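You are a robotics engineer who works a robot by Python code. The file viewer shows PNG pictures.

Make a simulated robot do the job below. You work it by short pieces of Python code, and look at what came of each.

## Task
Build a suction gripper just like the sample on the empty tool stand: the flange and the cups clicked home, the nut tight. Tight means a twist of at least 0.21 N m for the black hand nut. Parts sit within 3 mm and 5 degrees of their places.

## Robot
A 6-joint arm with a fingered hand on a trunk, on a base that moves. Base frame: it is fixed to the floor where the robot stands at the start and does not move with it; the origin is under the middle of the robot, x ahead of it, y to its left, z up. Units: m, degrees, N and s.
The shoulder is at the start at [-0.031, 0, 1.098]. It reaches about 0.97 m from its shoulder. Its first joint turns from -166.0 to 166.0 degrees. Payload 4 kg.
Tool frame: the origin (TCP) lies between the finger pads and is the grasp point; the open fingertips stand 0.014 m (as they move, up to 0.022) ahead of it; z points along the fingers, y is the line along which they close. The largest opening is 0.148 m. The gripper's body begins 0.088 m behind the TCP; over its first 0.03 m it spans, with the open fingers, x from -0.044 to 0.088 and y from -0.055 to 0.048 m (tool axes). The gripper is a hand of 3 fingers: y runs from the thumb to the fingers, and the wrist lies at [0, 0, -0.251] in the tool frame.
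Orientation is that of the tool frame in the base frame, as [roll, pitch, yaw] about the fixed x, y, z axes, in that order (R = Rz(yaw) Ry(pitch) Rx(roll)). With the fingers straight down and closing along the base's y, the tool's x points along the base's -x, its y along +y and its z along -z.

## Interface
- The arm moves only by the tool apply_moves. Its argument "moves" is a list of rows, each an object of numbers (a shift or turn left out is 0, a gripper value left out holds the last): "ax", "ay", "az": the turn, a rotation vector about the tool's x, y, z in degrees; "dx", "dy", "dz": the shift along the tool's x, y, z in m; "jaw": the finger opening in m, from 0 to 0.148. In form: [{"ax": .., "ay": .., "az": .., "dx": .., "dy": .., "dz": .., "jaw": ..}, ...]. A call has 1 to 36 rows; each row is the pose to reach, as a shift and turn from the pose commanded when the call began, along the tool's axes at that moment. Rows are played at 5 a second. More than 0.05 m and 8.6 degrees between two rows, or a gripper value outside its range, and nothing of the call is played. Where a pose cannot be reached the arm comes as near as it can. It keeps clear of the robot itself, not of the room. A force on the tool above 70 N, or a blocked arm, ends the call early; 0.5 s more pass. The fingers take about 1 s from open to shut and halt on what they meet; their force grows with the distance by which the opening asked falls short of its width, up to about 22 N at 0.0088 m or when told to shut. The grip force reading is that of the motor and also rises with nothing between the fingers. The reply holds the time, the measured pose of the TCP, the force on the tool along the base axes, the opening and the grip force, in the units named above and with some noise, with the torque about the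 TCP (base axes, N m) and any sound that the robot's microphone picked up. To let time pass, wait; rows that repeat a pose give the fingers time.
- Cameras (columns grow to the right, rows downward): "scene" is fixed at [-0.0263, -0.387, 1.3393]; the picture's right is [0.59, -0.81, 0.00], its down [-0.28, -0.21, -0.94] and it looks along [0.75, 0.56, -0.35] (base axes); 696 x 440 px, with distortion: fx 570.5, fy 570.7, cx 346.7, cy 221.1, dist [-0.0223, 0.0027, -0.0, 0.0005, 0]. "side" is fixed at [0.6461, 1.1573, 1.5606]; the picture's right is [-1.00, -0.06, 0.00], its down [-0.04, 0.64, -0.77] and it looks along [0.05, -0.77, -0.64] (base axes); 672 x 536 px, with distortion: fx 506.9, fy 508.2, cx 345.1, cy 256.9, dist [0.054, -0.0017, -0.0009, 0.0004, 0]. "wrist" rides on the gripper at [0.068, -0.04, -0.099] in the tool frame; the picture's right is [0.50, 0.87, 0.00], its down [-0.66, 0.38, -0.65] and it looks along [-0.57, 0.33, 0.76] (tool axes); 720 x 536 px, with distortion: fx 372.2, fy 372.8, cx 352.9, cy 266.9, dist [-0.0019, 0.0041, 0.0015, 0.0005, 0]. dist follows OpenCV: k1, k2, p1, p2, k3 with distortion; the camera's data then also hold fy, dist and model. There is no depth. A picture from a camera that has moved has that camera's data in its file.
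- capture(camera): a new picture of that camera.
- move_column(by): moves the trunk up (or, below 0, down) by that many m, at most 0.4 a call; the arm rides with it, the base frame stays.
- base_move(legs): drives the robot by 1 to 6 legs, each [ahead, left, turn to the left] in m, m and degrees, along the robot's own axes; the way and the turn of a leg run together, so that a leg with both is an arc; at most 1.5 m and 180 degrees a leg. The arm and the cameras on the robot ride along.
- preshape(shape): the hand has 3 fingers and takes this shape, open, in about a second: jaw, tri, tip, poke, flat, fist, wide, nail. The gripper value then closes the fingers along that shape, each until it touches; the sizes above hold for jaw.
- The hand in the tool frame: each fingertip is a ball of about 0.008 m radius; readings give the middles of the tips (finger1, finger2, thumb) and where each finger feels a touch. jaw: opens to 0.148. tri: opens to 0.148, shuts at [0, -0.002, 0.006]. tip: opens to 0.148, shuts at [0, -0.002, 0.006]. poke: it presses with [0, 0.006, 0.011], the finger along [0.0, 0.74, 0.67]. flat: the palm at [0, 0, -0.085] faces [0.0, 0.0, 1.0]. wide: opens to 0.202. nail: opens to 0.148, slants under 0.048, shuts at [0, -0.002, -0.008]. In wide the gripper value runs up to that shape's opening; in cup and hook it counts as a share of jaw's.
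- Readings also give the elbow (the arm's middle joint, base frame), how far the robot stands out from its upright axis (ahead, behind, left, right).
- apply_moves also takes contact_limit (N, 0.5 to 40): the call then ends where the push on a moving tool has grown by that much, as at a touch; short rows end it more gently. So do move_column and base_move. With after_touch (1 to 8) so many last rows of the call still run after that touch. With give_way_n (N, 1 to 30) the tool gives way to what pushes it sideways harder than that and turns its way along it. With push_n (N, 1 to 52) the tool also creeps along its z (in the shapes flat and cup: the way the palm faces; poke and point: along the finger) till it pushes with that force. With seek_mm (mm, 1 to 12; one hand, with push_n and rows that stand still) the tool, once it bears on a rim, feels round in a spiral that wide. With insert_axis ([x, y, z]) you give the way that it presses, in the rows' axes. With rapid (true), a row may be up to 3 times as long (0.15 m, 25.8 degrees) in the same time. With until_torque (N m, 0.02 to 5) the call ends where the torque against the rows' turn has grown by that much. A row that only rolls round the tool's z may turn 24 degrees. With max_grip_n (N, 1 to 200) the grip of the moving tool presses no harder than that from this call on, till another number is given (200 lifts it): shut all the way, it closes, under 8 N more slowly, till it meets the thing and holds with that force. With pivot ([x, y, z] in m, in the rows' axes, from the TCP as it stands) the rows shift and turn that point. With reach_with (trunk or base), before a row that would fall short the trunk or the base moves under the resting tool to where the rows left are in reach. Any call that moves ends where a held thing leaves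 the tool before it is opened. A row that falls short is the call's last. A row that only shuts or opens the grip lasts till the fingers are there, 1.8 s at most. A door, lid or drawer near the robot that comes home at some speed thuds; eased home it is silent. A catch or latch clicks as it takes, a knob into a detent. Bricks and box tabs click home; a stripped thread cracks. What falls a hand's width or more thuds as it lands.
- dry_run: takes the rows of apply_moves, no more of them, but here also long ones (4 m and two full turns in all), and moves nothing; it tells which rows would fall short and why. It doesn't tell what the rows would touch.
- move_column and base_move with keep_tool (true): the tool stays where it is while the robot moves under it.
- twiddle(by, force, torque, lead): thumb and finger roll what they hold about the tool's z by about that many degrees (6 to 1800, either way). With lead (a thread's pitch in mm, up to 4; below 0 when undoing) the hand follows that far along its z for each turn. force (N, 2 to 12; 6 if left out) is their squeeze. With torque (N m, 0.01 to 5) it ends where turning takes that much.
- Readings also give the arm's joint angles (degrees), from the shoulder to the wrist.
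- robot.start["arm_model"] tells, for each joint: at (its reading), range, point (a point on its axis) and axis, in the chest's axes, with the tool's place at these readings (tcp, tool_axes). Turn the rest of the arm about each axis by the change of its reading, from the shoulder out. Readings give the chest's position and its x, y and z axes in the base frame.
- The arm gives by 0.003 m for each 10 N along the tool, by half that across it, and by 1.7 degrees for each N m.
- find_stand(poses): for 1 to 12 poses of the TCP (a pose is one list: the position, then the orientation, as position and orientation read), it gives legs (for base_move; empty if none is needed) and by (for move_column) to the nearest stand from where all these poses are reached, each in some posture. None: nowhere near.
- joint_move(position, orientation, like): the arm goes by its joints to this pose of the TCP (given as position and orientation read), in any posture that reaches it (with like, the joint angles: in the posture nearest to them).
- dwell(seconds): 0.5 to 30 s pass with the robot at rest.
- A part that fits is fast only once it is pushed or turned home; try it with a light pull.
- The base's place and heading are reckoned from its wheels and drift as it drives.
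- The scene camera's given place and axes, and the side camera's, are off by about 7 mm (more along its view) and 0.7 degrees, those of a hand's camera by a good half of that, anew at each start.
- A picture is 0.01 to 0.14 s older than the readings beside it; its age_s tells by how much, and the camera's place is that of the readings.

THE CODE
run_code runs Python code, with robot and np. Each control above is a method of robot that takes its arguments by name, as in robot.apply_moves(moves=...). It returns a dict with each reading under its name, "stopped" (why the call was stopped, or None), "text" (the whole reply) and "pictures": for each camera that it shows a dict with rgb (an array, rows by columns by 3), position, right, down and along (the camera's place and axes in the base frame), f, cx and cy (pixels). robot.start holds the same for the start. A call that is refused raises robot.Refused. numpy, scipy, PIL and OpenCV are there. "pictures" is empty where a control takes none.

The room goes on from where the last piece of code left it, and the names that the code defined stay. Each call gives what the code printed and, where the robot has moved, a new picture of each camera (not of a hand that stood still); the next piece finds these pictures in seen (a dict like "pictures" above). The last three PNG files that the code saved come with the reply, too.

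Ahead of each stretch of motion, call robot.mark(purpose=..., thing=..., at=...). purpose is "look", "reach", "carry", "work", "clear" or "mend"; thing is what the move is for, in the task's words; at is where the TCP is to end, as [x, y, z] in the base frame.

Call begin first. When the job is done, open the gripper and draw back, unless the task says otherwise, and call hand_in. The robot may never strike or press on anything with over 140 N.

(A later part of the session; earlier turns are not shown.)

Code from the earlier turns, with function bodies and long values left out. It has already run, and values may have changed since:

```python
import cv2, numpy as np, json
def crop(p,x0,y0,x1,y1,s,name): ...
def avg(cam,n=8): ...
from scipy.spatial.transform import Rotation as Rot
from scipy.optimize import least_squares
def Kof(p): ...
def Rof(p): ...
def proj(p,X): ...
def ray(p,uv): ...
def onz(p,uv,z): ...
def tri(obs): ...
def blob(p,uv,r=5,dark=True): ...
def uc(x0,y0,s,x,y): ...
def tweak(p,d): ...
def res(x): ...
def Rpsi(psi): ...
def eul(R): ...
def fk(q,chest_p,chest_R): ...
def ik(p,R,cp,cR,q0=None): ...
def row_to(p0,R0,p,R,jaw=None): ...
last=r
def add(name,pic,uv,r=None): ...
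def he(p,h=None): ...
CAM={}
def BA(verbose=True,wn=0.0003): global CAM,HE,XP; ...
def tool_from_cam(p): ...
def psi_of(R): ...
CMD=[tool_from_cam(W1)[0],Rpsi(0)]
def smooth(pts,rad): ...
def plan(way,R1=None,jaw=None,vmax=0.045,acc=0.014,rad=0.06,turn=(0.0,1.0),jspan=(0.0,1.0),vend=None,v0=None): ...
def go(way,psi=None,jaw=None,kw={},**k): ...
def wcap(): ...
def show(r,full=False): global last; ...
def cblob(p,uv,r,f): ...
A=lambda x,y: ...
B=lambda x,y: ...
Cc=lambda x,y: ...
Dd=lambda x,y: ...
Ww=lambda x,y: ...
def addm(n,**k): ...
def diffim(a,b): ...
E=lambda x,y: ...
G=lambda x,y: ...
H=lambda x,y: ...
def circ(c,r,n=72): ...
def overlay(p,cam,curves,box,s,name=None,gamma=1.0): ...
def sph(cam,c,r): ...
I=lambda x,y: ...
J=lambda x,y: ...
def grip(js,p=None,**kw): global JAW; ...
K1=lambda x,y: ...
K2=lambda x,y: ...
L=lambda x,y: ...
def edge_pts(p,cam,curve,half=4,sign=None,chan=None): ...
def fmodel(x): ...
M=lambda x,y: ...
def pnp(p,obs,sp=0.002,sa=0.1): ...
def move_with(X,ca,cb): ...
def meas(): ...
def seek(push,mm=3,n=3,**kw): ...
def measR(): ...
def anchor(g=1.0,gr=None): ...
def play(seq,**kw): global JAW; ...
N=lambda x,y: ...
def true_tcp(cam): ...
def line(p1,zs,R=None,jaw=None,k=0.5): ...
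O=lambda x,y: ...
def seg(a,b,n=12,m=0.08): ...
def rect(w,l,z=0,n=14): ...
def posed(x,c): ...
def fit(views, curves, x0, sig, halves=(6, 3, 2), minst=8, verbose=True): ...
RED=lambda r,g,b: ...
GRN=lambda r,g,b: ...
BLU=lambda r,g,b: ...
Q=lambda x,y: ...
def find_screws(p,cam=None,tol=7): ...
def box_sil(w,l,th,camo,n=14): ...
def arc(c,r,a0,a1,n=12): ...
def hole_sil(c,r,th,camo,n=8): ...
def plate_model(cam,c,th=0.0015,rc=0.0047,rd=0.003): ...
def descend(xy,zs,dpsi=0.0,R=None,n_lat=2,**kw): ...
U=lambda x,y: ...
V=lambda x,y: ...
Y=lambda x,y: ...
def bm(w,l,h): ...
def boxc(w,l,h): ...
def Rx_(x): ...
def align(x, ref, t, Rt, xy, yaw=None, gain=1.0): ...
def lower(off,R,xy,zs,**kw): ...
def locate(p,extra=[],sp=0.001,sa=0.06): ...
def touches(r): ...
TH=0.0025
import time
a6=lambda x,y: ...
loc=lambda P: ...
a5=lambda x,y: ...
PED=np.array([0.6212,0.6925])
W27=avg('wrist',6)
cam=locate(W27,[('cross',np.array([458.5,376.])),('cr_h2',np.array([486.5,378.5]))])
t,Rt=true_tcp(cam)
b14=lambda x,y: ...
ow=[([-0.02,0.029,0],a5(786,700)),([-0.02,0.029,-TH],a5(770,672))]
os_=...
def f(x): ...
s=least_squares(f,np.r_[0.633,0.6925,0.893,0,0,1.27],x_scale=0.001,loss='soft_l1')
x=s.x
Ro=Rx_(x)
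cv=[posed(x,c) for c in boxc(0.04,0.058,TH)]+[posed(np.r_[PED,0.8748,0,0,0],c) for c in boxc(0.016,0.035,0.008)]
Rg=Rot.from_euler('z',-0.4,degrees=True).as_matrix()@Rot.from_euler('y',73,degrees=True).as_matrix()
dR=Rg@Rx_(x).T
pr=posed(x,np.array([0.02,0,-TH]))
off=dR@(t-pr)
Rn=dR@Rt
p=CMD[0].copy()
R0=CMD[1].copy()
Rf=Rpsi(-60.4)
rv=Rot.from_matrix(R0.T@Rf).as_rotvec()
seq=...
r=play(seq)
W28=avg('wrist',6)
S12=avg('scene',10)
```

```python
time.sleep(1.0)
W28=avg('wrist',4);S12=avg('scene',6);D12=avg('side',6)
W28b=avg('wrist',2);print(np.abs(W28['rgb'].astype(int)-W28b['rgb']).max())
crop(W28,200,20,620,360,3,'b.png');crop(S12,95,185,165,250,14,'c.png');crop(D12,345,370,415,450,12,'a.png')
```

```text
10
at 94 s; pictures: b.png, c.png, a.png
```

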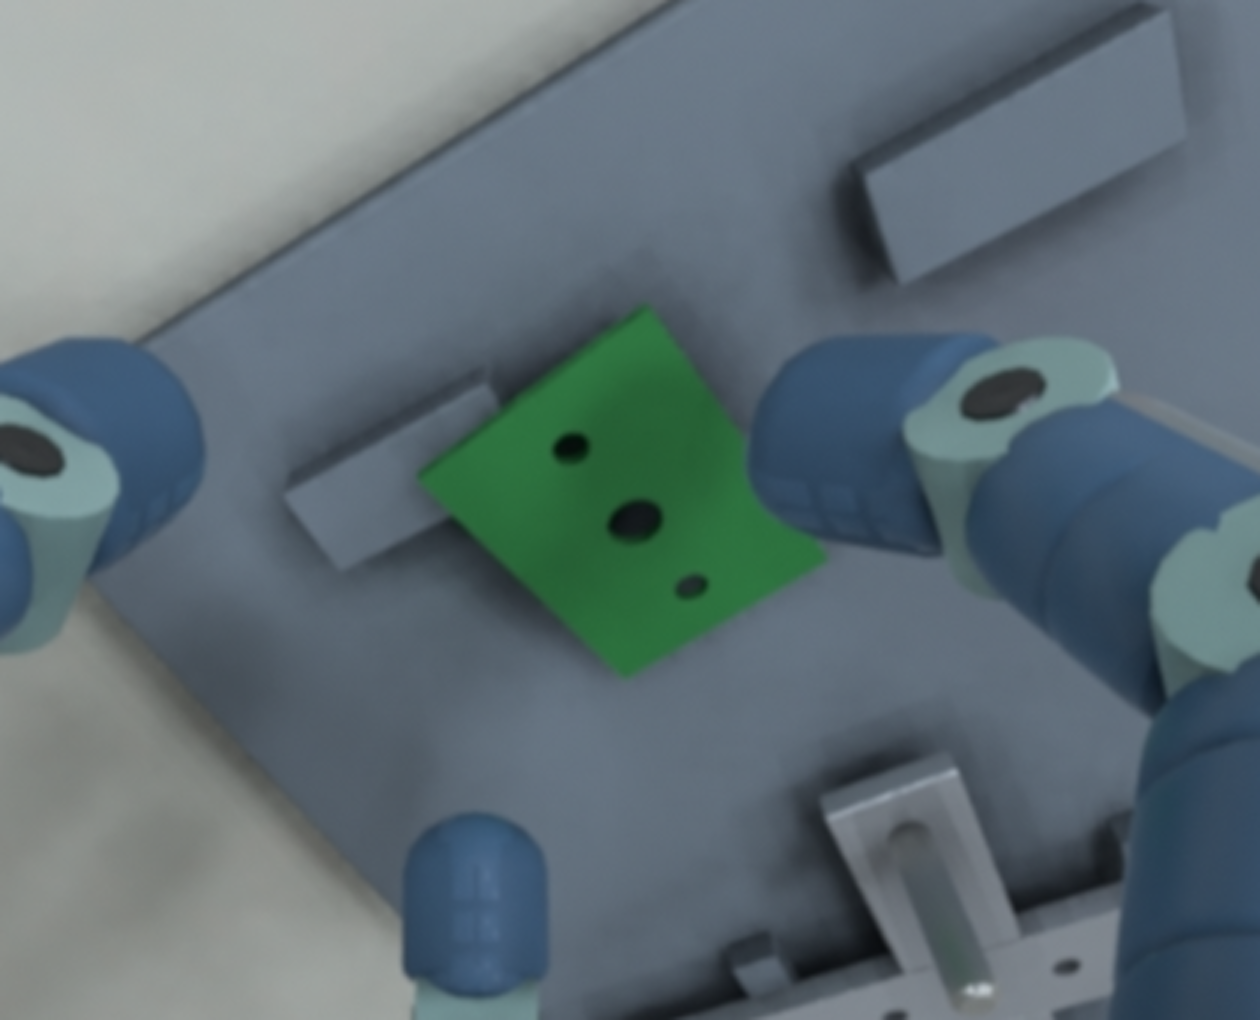

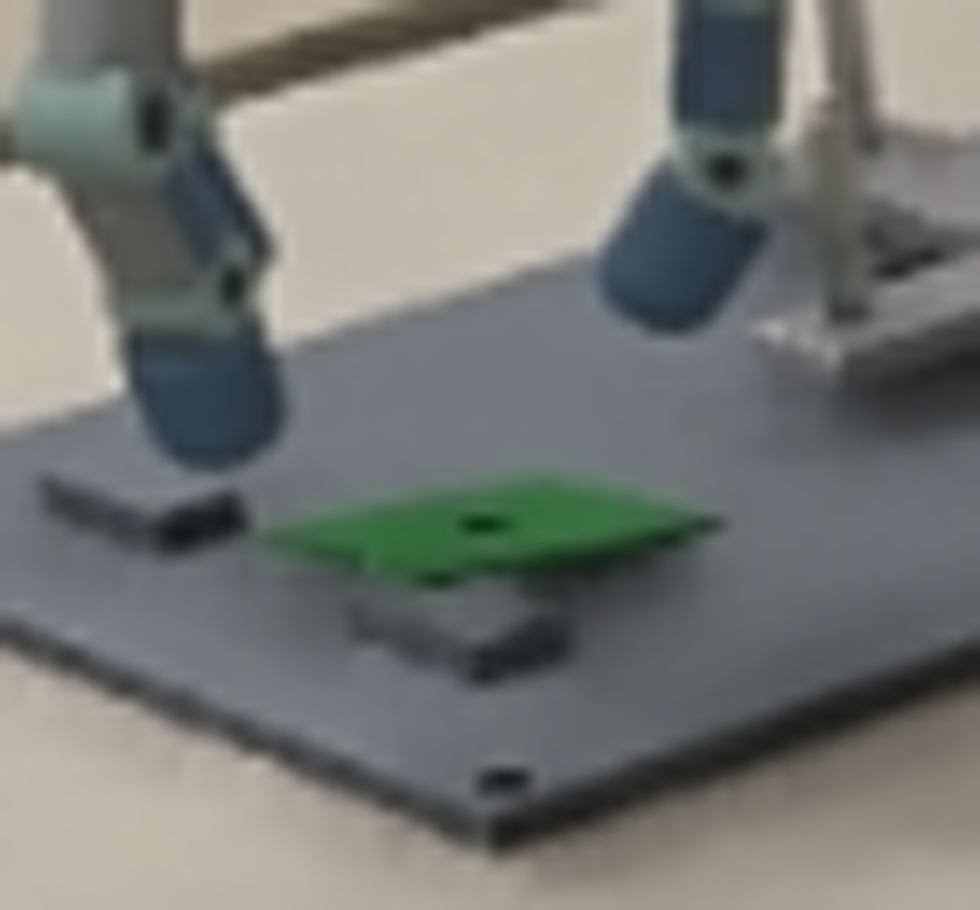

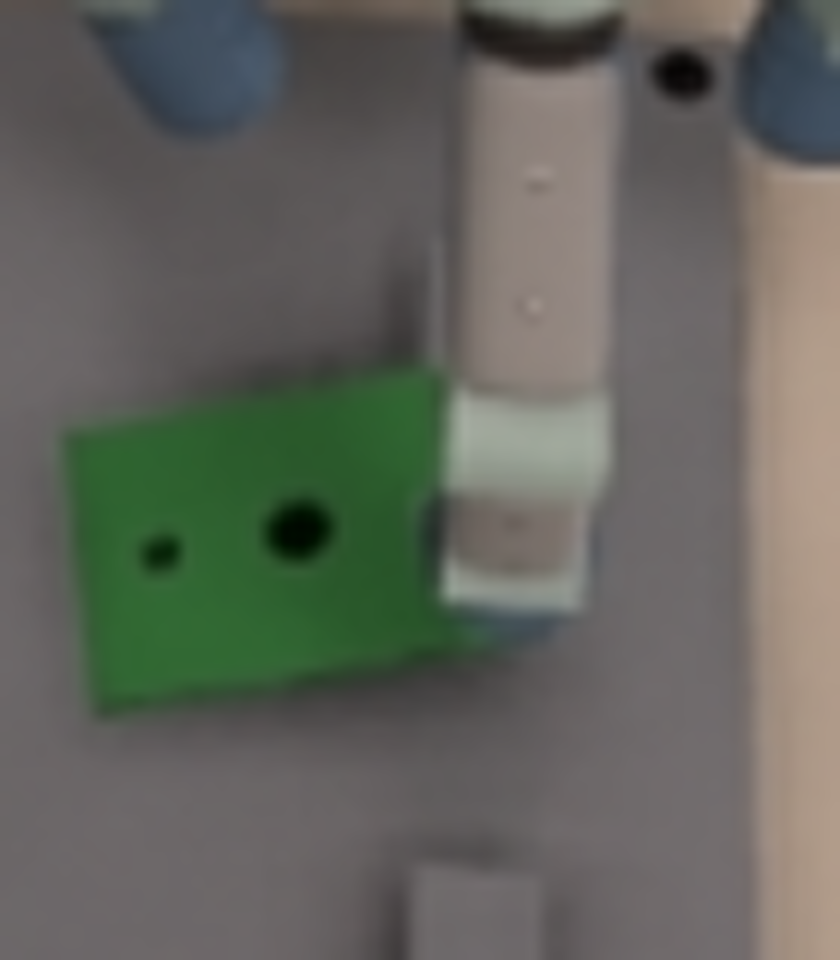

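```python
Z=lambda x,y:uc(200,20,3,x,y);c12=lambda x,y:uc(345,370,12,x,y)
cam=pnp(W28,[('cr_h2',Z(1067,967)),(np.array([0.6137,0.675,0.8748]),Z(285,497)),(np.array([0.6138,0.7105,0.8748]),Z(487,382))],0.001,0.06);t,Rt=true_tcp(cam);print(t,Rt[:,2])
ow=[([0.02,0.029,0],Z(650,310)),([-0.02,0.029,0],Z(419,482)),([-0.02,-0.029,0],Z(625,680)),([0.02,-0.029,0],Z(830,558)),([0,0,0],Z(635,522)),([0,0.018,0],Z(571,448)),([0,-0.018,0],Z(691,586))]
od=[([-0.02,-0.029,0],c12(63,430)),([0.02,-0.029,0],c12(97,708)),([0,0,0],c12(298,530)),([0,-0.018,0],c12(160,552))]
def f(x): return np.r_[(proj(cam,posed(x,np.array([a for a,_ in ow])))-[b for _,b in ow]).ravel(),(proj(CAM['side'],posed(x,np.array([a for a,_ in od])))-[b for _,b in od]).ravel()*1.5]
s=least_squares(f,np.r_[0.639,0.724,0.873,np.radians(100),0,0.1],x_scale=0.001,loss='soft_l1');x=s.x;print(x[:3],np.degrees(x[3:]),np.round(s.fun,1))
print(posed(x,boxc(0.04,0.058,TH)[1]));print(Rx_(x)[:,2])
cv=[posed(x,c) for c in boxc(0.04,0.058,TH)]+[posed(np.r_[0.6215,0.6927,0.8748,0,0,0],c) for c in boxc(0.0156,0.0355,0.008)]
overlay(S12,CAM['scene'],cv,(105,205,155,245),20,'b.png',0.7)
```

```text
pnp mm [1.5307 0.2338 0.9191] deg [-0.0013 -0.0028  0.0488] res [ 0.4 -0.3 -0.1 -0.1 -0.   0.8]
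[0.6209 0.7058 0.9275] [-0.0039 -0.0002 -1.    ]
[0.6449 0.7195 0.8746] [98.4668 -1.8078 10.4004] [-0.1 -0.5 -0.4 -0.1  0.  -0.2 -0.3  0.1  0.2  0.1  0.2  0.5  0.2  0.   0.   0.2 -0.6  0.2  0.1 -0.3  0.2  0. ]
[[0.6697 0.7434 0.8667]
 [0.6133 0.735  0.8774]
 [0.6192 0.6955 0.8775]
 [0.6756 0.7038 0.8669]
 [0.6697 0.7434 0.8667]]
[0.1805 0.0314 0.9831]
at 94 s; pictures: b.png
```

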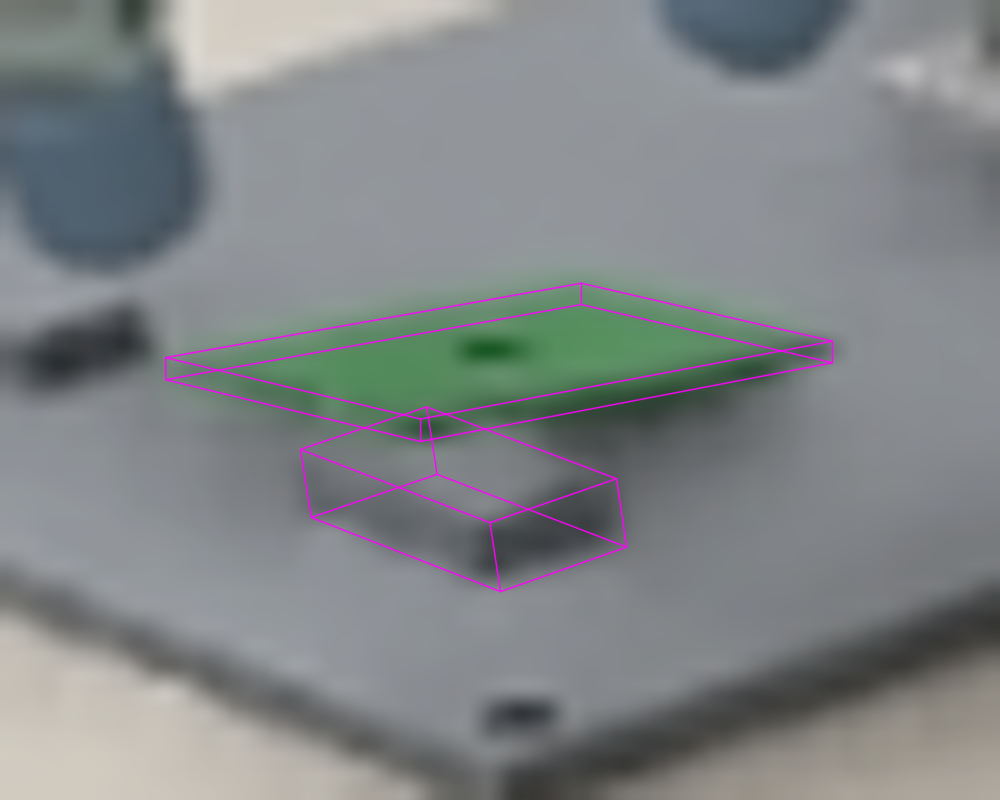

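```python
CMD[0]=t.copy();CMD[1]=Rt.copy()
a=x[3]-np.pi/2;u=np.array([np.cos(a),np.sin(a)]);xy=x[:2]-0.025*u
robot.mark(purpose='mend',thing='green plate',at=[float(xy[0]),float(xy[1]),0.8825])
r=go([[xy[0],xy[1],0.91],[xy[0],xy[1],0.893]],psi=-90+np.degrees(a),jaw=0.058,rad=0.008,vmax=0.012,turn=(0,0.75),jspan=(0,0.6))
r=descend(xy,[0.889,0.886,0.884,0.8825,0.881,0.880],contact_limit=2.5)
W29=avg('wrist',4);crop(W29,200,60,560,380,3,'b.png')
cam=he(W29);t,Rt=true_tcp(cam);print(t)
overlay(W29,cam,[posed(x,c) for c in boxc(0.04,0.058,TH)],(200,60,560,380),3,'b.png')
```

```text
clock=95.4 position=[0.622, 0.7161, 0.893] orientation=[-179.9, 0.1, 98.5] force=[-0.1, -0.2, 0.2] moment=[0.01, -0.04, 0.02] gripper_width=0.0575 finger_force=0.0 fingertips=[[0.0316, 0.018, 0.0057], [-0.0312, 0.0192, 0.0059], [-0.0005, -0.0373, 0.0061]] 
   cam-tcp [0.6207 0.716  0.8925] psi -81.58 zaxis [-0.0007  0.0003 -1.    ] cmd [0.6201 0.7158 0.893 ] -81.53
clock=97.0 position=[0.6225, 0.7169, 0.8843] orientation=[180.0, 0.0, 98.6] force=[0.1, 0.0, 0.6] moment=[0.02, -0.02, 0.0] gripper_width=0.0575 finger_force=0.1 fingertips=[[0.0316, 0.018, 0.0057], [-0.0312, 0.0192, 0.0059], [-0.0005, -0.0373, 0.0061]] 
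   > touch: [[0.0316, 0.0197, 0.0159], -, -]
   > stopped in row 6: the force on the tool changed by as much as was asked; the commanded pose now lies on the row's line, as far along as the tool got
   STOPPED stopped in row 6: the force on the tool changed by as much as was asked; the commanded pose now lies on the row's line, as far along as the tool got
   cam-tcp [0.6226 0.7173 0.8833] psi -81.5 zaxis [-0.0011  0.0001 -1.    ] cmd [0.6201 0.7158 0.8838] -81.53
[0.6226 0.7173 0.8833]
at 97 s; pictures: scene, wrist, side, b.png
```

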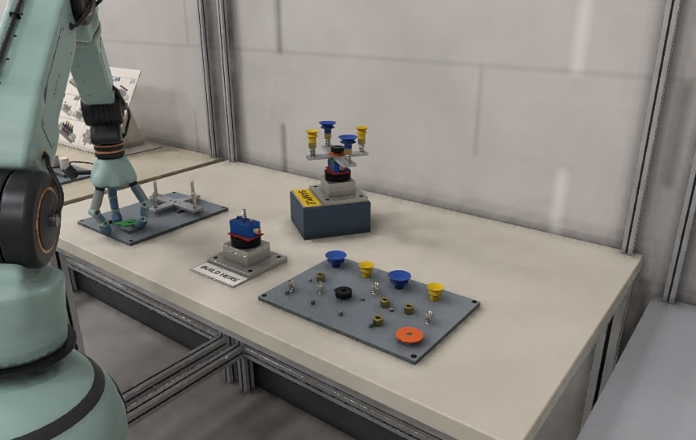

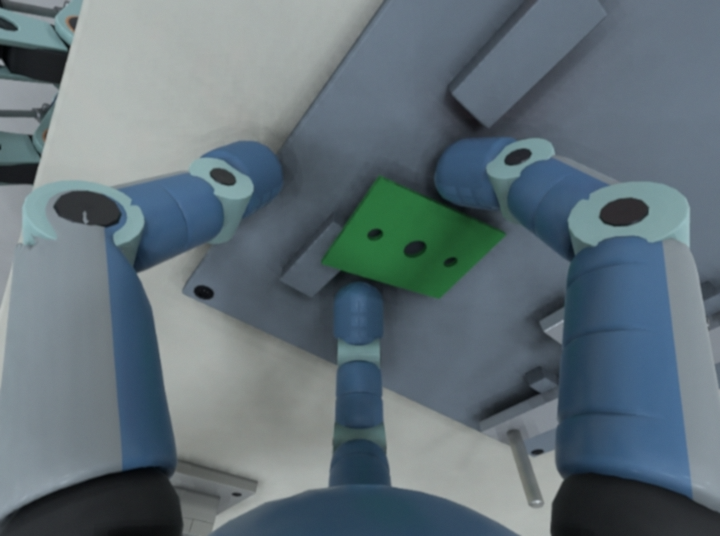

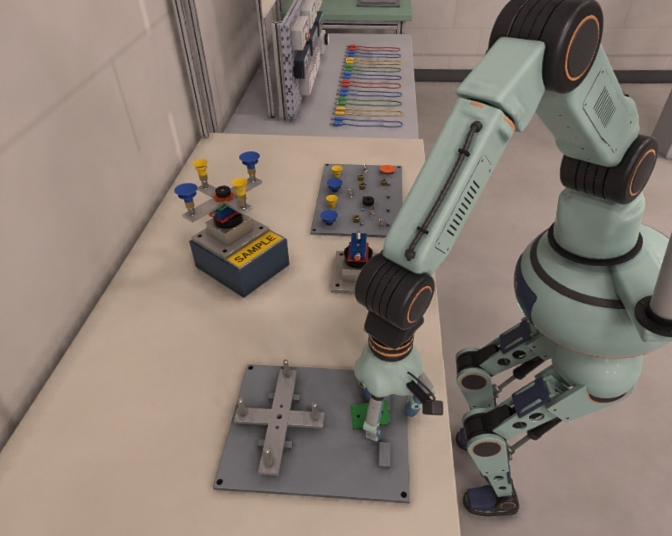

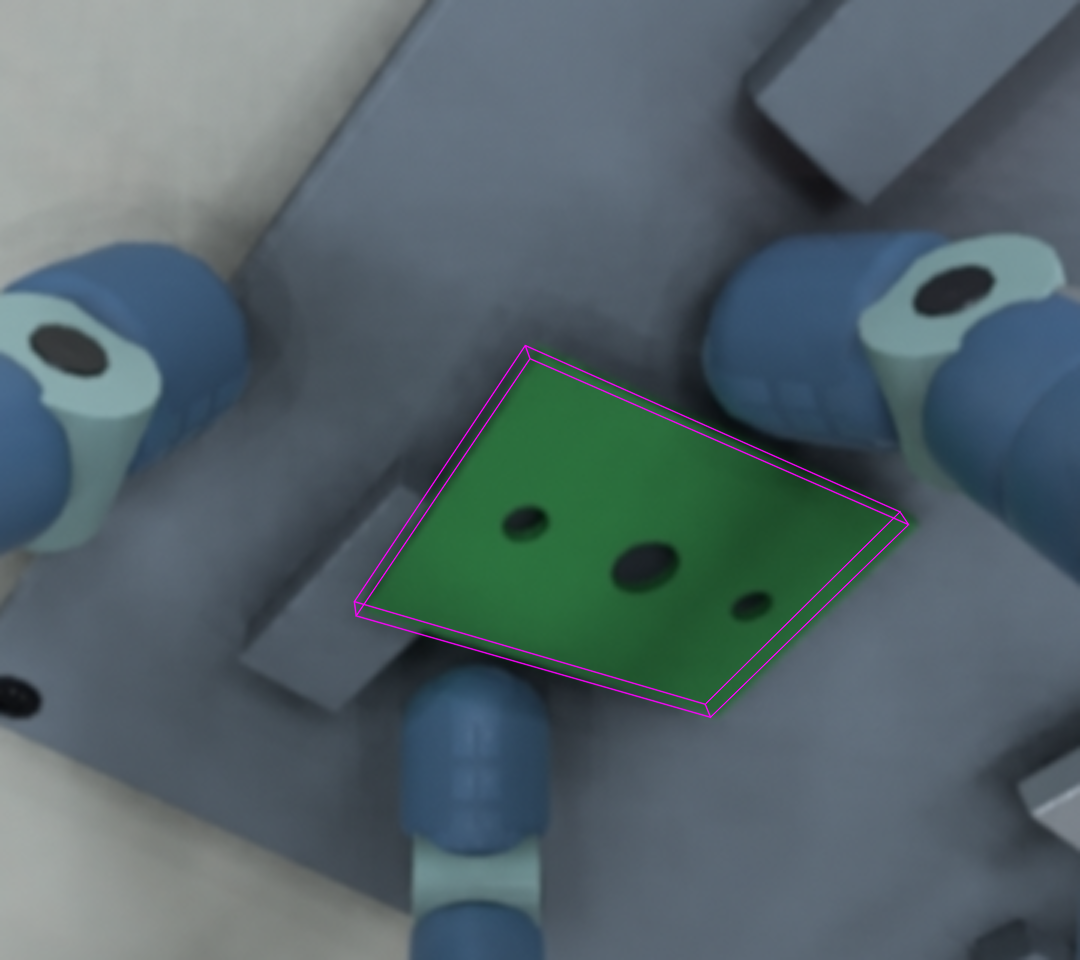

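```python
CMD[0]=np.array([0.6215,0.7163,0.8836])
r=grip([0.048,0.040],p=[0.6205,0.7158,0.8830],max_grip_n=5)
W30=avg('wrist',4);crop(W30,200,60,560,380,3,'b.png')
```

```text
clock=98.3 position=[0.6216, 0.7158, 0.8844] orientation=[180.0, 0.0, 98.6] force=[-0.1, 0.0, 1.1] moment=[-0.02, 0.0, 0.0] gripper_width=0.0428 finger_force=4.8 fingertips=[[0.0254, 0.0121, 0.0049], [-0.0255, 0.0118, 0.0049], [0.0007, -0.0246, 0.0044]] 
   > touch: [[0.0199, 0.0121, 0.0068], [-0.0199, 0.0123, 0.0059], -]
   cam-tcp [0.6213 0.716  0.8821] psi -81.47 zaxis [-0.0001  0.0003 -1.    ] cmd [0.6205 0.7158 0.883 ] -81.53
at 98 s; pictures: scene, wrist, side, b.png
```

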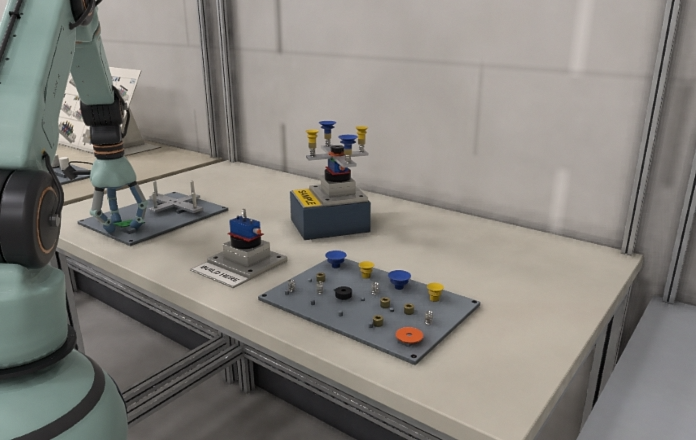

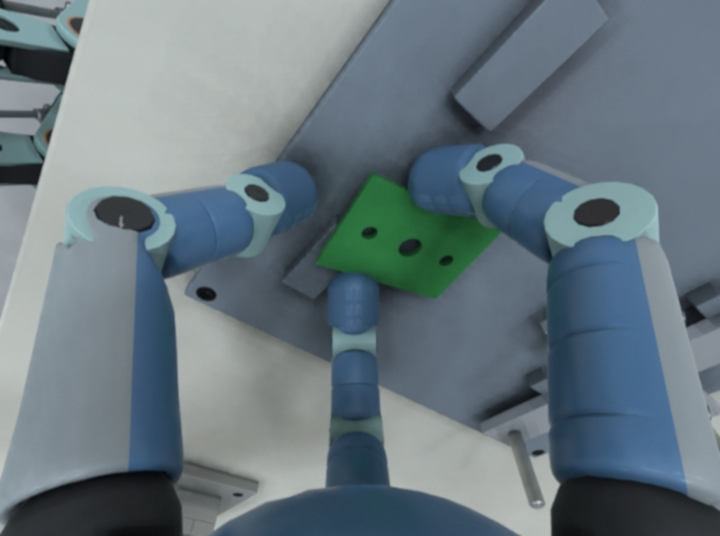

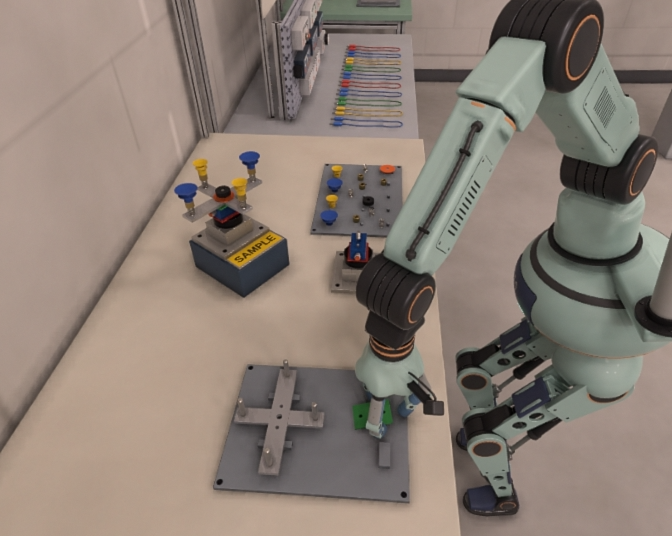

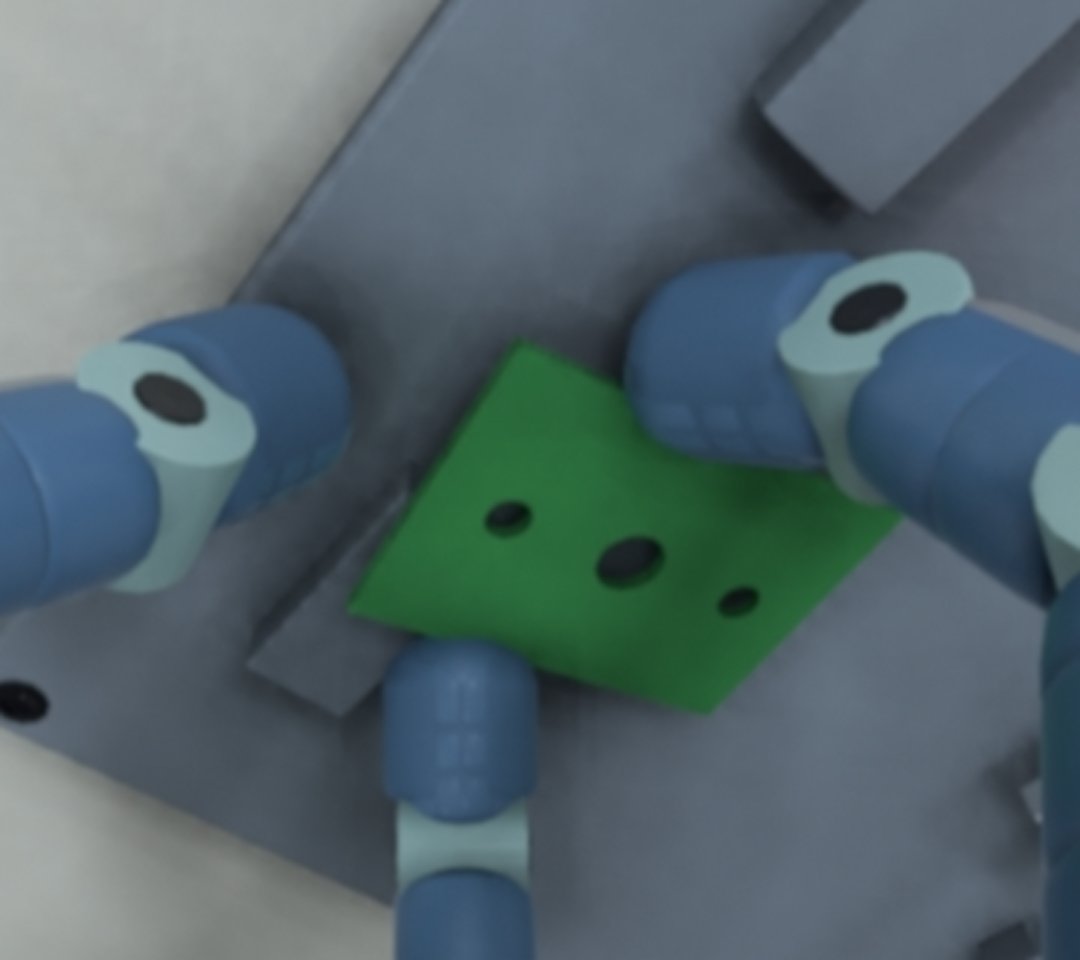

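```python
CMD[0]=np.array([0.6213,0.716,0.8830])
robot.mark(purpose='mend',thing='green plate',at=[0.6003,0.6927,0.883])
p=CMD[0].copy()
r=go([[p[0],p[1],0.8975],[0.6003,0.6927,0.8975],[0.6003,0.6927,0.891]],psi=-90.3,rad=0.005,vmax=0.01,acc=0.004,turn=(0.25,0.85))
W31=avg('wrist',4);crop(W31,200,60,560,380,3,'a.png');S12=avg('scene',6);crop(S12,95,185,165,250,14,'c.png')
cam=locate(W31);t,Rt=true_tcp(cam);print(t)
```

```text
clock=100.3 position=[0.6007, 0.6909, 0.8914] orientation=[179.8, -0.1, 89.8] force=[0.0, -0.2, -0.2] moment=[0.0, 0.03, 0.02] gripper_width=0.039 finger_force=0.2 fingertips=[[0.025, 0.0139, 0.0064], [-0.0244, 0.0142, 0.0066], [-0.0003, -0.0287, 0.0057]] 
   > touch: [[0.0218, 0.0149, 0.0136], [-0.0169, 0.0134, 0.0071], -]
   cam-tcp [0.5995 0.6926 0.8899] psi -90.18 zaxis [ 0.0033  0.0012 -1.    ] cmd [0.6003 0.6927 0.891 ] -90.3
['st_nl', 'st_fl', 'tL_nr']
pnp mm [ 0.4689 -0.2213  0.4166] deg [ 0.004  -0.0034  0.0121] res [-0.3 -0.2  0.7  0.1 -0.   0.1]
[0.6    0.6924 0.8903]
at 100 s; pictures: scene, wrist, side, a.png, c.png
```

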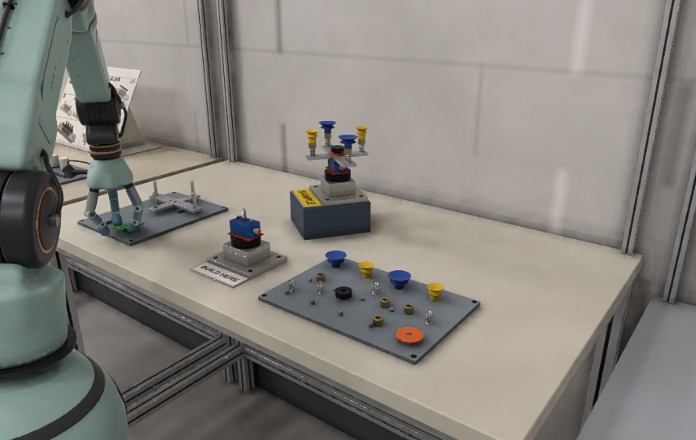

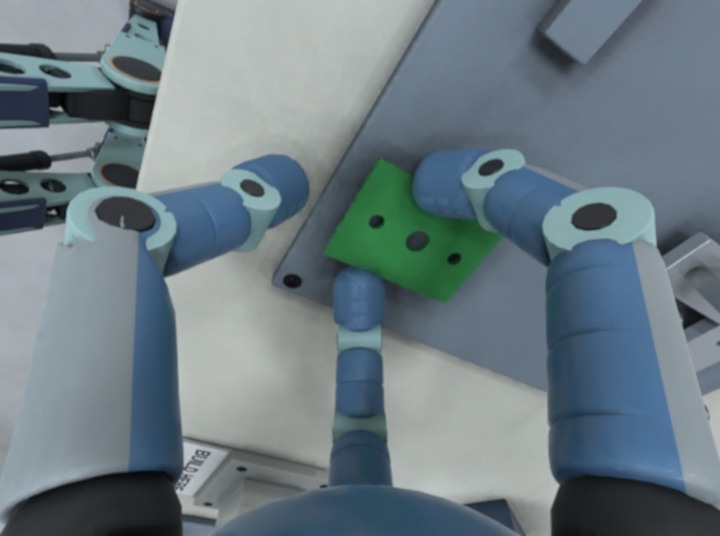

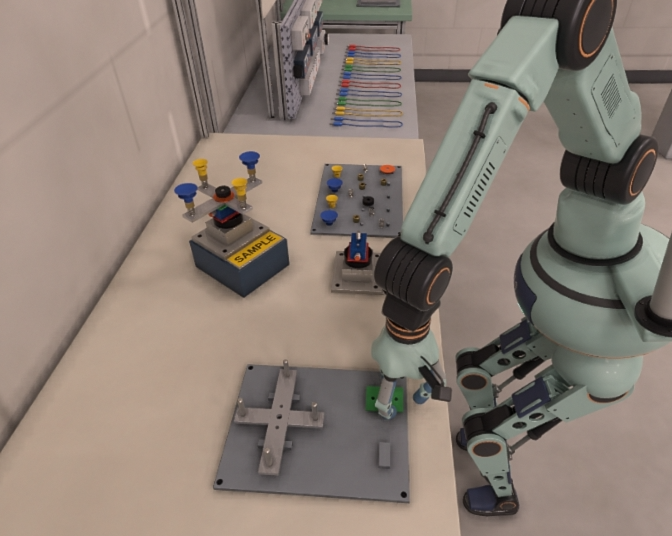

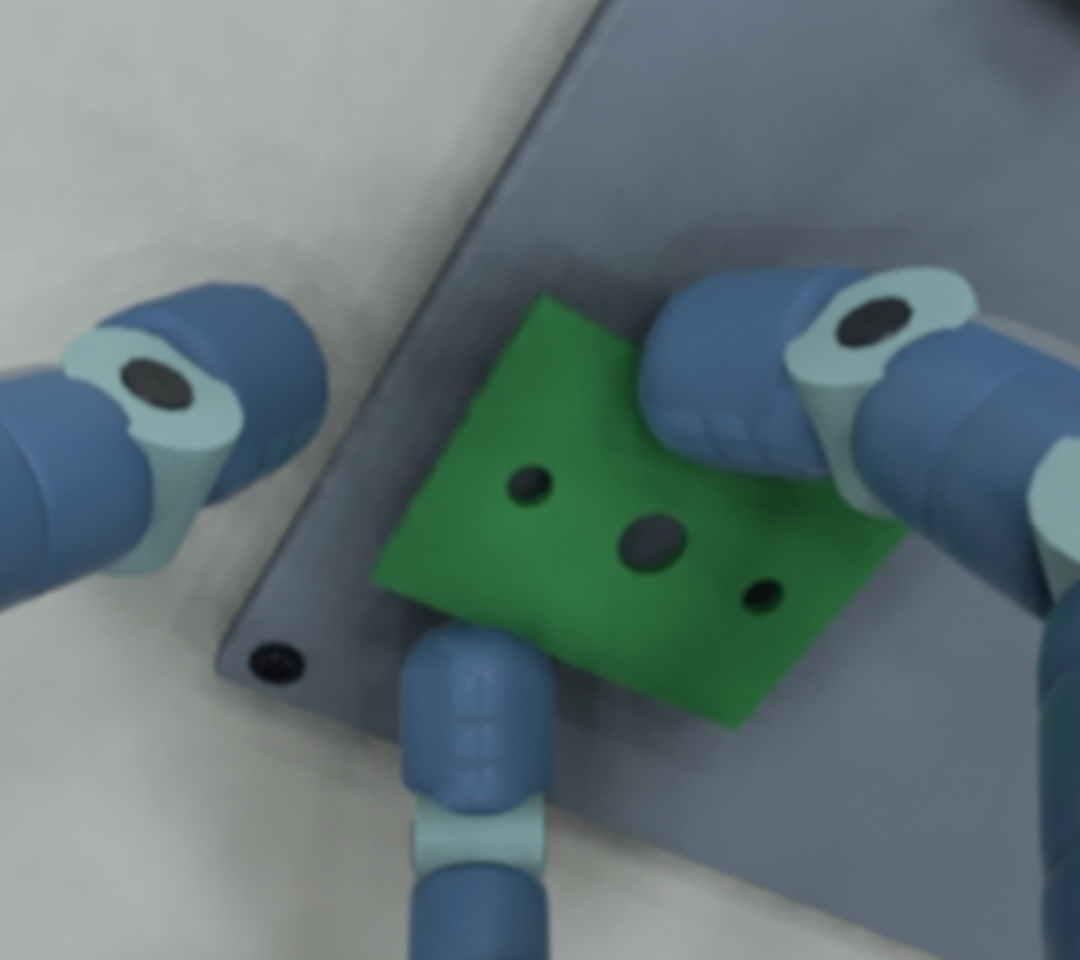

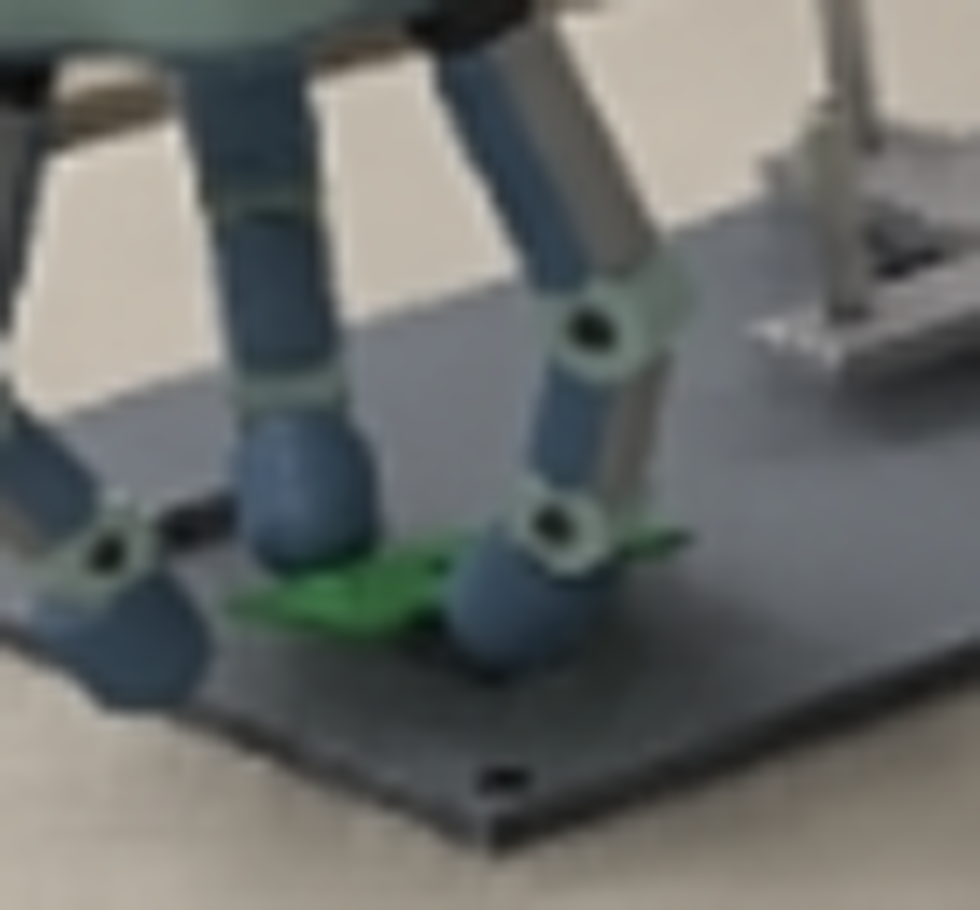

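```python
Z=lambda x,y:uc(200,60,3,x,y)
ow=[([0.02,0.029,0],Z(545,297)),([-0.02,0.029,0],Z(371,580)),([-0.02,-0.029,0],Z(736,730)),([0,0,0],Z(652,543)),([0,0.018,0],Z(530,485)),([0,-0.018,0],Z(763,595))]
f=lambda x:(proj(cam,posed(x,np.array([a for a,_ in ow])))-[b for _,b in ow]).ravel()
s=least_squares(f,np.r_[0.622,0.693,0.88,np.radians(90),0,0.0],x_scale=0.001);x=s.x;print(x[:3],np.degrees(x[3:]),np.round(s.fun,1))
assert abs(x[0]-0.6215)<0.005
CMD[0]=t.copy()
r=grip([0.06])
W32=avg('wrist',4);crop(W32,200,60,560,380,3,'a.png');S12=avg('scene',6);crop(S12,95,185,165,250,14,'c.png')
```

```text
[0.623  0.6945 0.8797] [89.487  -8.2403  2.6597] [-0.5 -0.3  0.1 -0.1 -0.3 -0.2  0.2  0.1  0.5  0.3  0.   0.2]
clock=101.1 position=[0.6007, 0.6908, 0.8914] orientation=[179.9, -0.1, 89.9] force=[-0.1, -0.2, -0.4] moment=[0.02, -0.01, -0.02] gripper_width=0.0614 finger_force=0.0 fingertips=[[0.0354, 0.0217, 0.0048], [-0.0332, 0.0189, 0.006], [-0.0001, -0.0389, 0.0057]] 
   > mean force: [0.27, -0.01, 0.3]
   > touch: [[0.0329, 0.0207, 0.0122], -, -]
   cam-tcp [0.5995 0.6926 0.8899] psi -90.17 zaxis [ 0.0031  0.0009 -1.    ] cmd [0.6    0.6924 0.8903] -90.3
at 101 s; pictures: scene, wrist, side, a.png, c.png
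```

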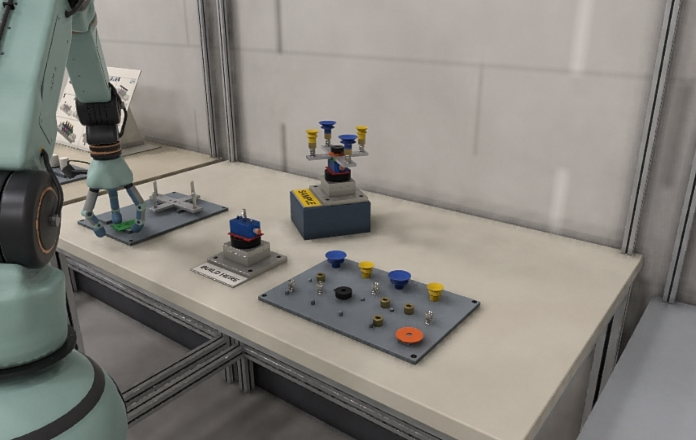

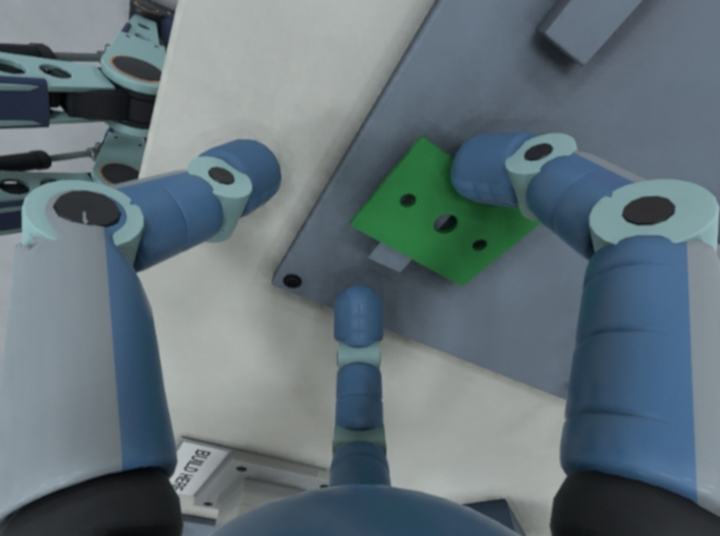

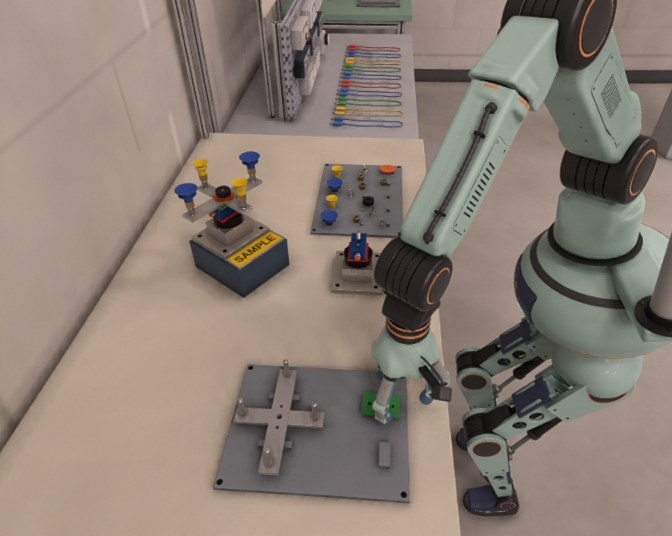

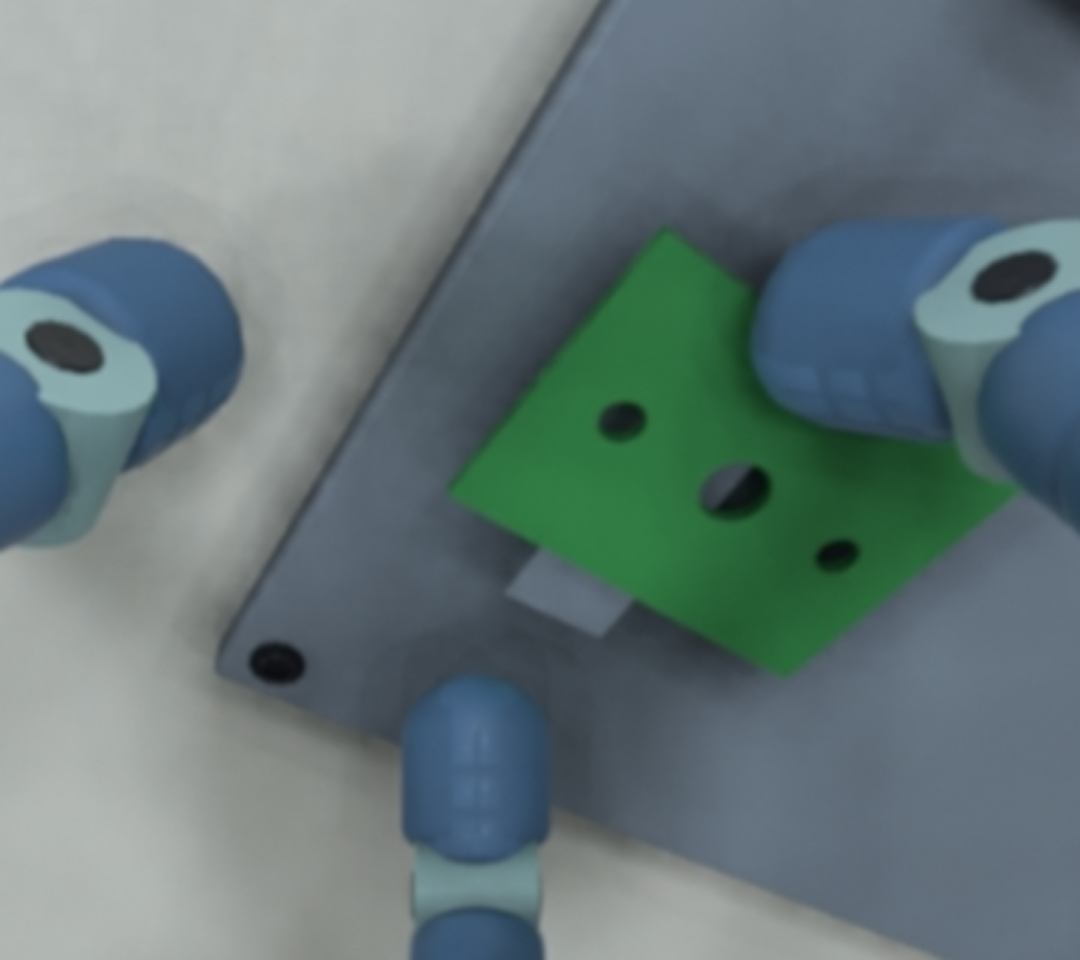

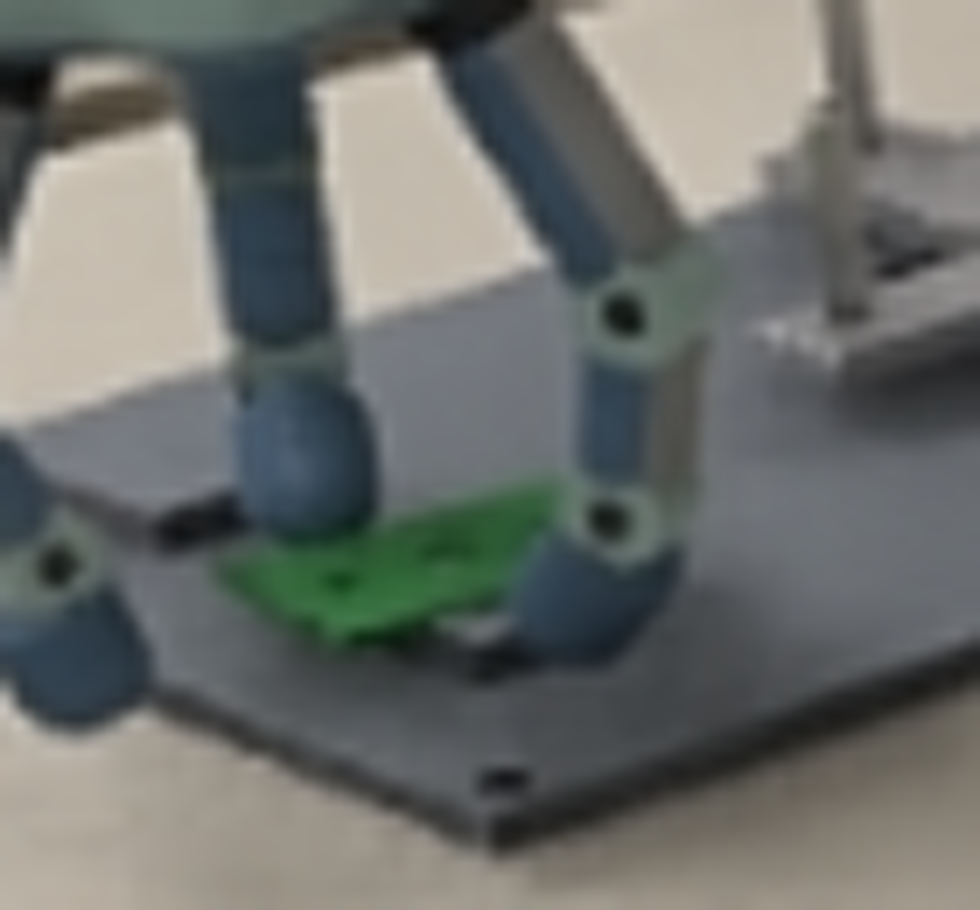

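```python
cam=locate(W32);t,Rt=true_tcp(cam);print(t)
ow=[([0.02,0.029,0],Z(667,230)),([-0.02,0.029,0],Z(449,493)),([-0.02,-0.029,0],Z(786,679)),([0,0,0],Z(735,491)),([0,0.018,0],Z(622,421)),([0,-0.018,0],Z(837,554))]
f=lambda x:(proj(cam,posed(x,np.array([a for a,_ in ow])))-[b for _,b in ow]).ravel()
s=least_squares(f,np.r_[0.622,0.693,0.88,np.radians(90),0,0.0],x_scale=0.001);x=s.x;print(x[:3],np.degrees(x[3:]),np.round(s.fun,1))
print([onz(cam,Z(*c),0.8748) for c in[(506,594),(601,636)]], t+Rt@touches(last)[0])
```

```text
['st_nl', 'tL_nr']
pnp mm [ 0.5113 -0.3377  0.297 ] deg [-0.0007 -0.0034 -0.016 ] res [-0.2 -0.1  0.1  0.1]
[0.6    0.6922 0.8902]
[0.6286 0.7043 0.8767] [85.2792  0.7661  1.2726] [-0.2  0.1 -0.1  0.1 -0.2 -0.1  0.2 -0.1  0.3 -0.3  0.1  0.2]
[array([0.6135, 0.6749, 0.8748]), array([0.6289, 0.675 , 0.8748])] [0.6209 0.7251 0.8781]
at 101 s; pictures: none, as the robot has not moved
```

```python
CMD[0]=t.copy();CMD[1]=Rt.copy()
a=x[3]-np.pi/2;u=np.array([np.cos(a),np.sin(a)]);xy=x[:2]-0.0055*u
robot.mark(purpose='mend',thing='green plate',at=[float(xy[0]),float(xy[1]),0.8828])
p=CMD[0].copy()
r=go([p+[0,0.004,0.003],[xy[0],xy[1],0.893],[xy[0],xy[1],0.889]],psi=-90+np.degrees(a),rad=0.003,vmax=0.009,acc=0.003,turn=(0.2,0.9))
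W33=avg('wrist',4);crop(W33,200,60,560,380,3,'a.png')
cam=locate(W33);t,Rt=true_tcp(cam);print(t)
def plate_model(cam,c,yaw=0.0,th=0.0025,rc=0.0047,rd=0.003):
    co=Rot.from_euler('z',-yaw).as_matrix()@(cam['position']-c)
    return box_sil(0.04,0.058,th,co)+hole_sil([0,0,0],rc,th,co)+hole_sil([0,0.018,0],rd,th,co,6)+hole_sil([0,-0.018,0],rd,th,co,6)
m=plate_model(cam,x[:3],x[3]);x=fit([(W33,cam,GRN)],m,np.r_[x[:2],0.8773,x[3],0,0],np.r_[0.005,0.005,0.001,0.1,0.03,0.03])
overlay(W33,cam,[posed(x,c) for c,_ in m],(250,110,500,330),4,'a.png')
```

```text
clock=102.8 position=[0.6232, 0.7043, 0.8895] orientation=[-179.9, 0.1, 85.0] force=[0.0, -0.9, -0.8] moment=[-0.02, 0.03, 0.0] gripper_width=0.059 finger_force=0.0 fingertips=[[0.0322, 0.0188, 0.006], [-0.0332, 0.0189, 0.006], [-0.0001, -0.0389, 0.0057]] 
   > touch: [[0.0293, 0.0177, 0.0114], -, -]
   cam-tcp [0.6232 0.7045 0.8897] psi -94.98 zaxis [-0.0017 -0.0004 -1.    ] cmd [0.6231 0.7048 0.889 ] -94.72
['st_nl', 'st_nr', 'tL_nr']
pnp mm [-0.2644  0.1268 -0.2488] deg [ 0.0018  0.0016 -0.0225] res [-0.2 -0.  -0.  -0.   0.1 -0. ]
[0.6229 0.7047 0.8894]
fit [0.6285 0.7064 0.8773] deg [86.02 -0.    0.04] n 2 med 0.0 mean 0.0
at 103 s; pictures: scene, wrist, side, a.png
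```

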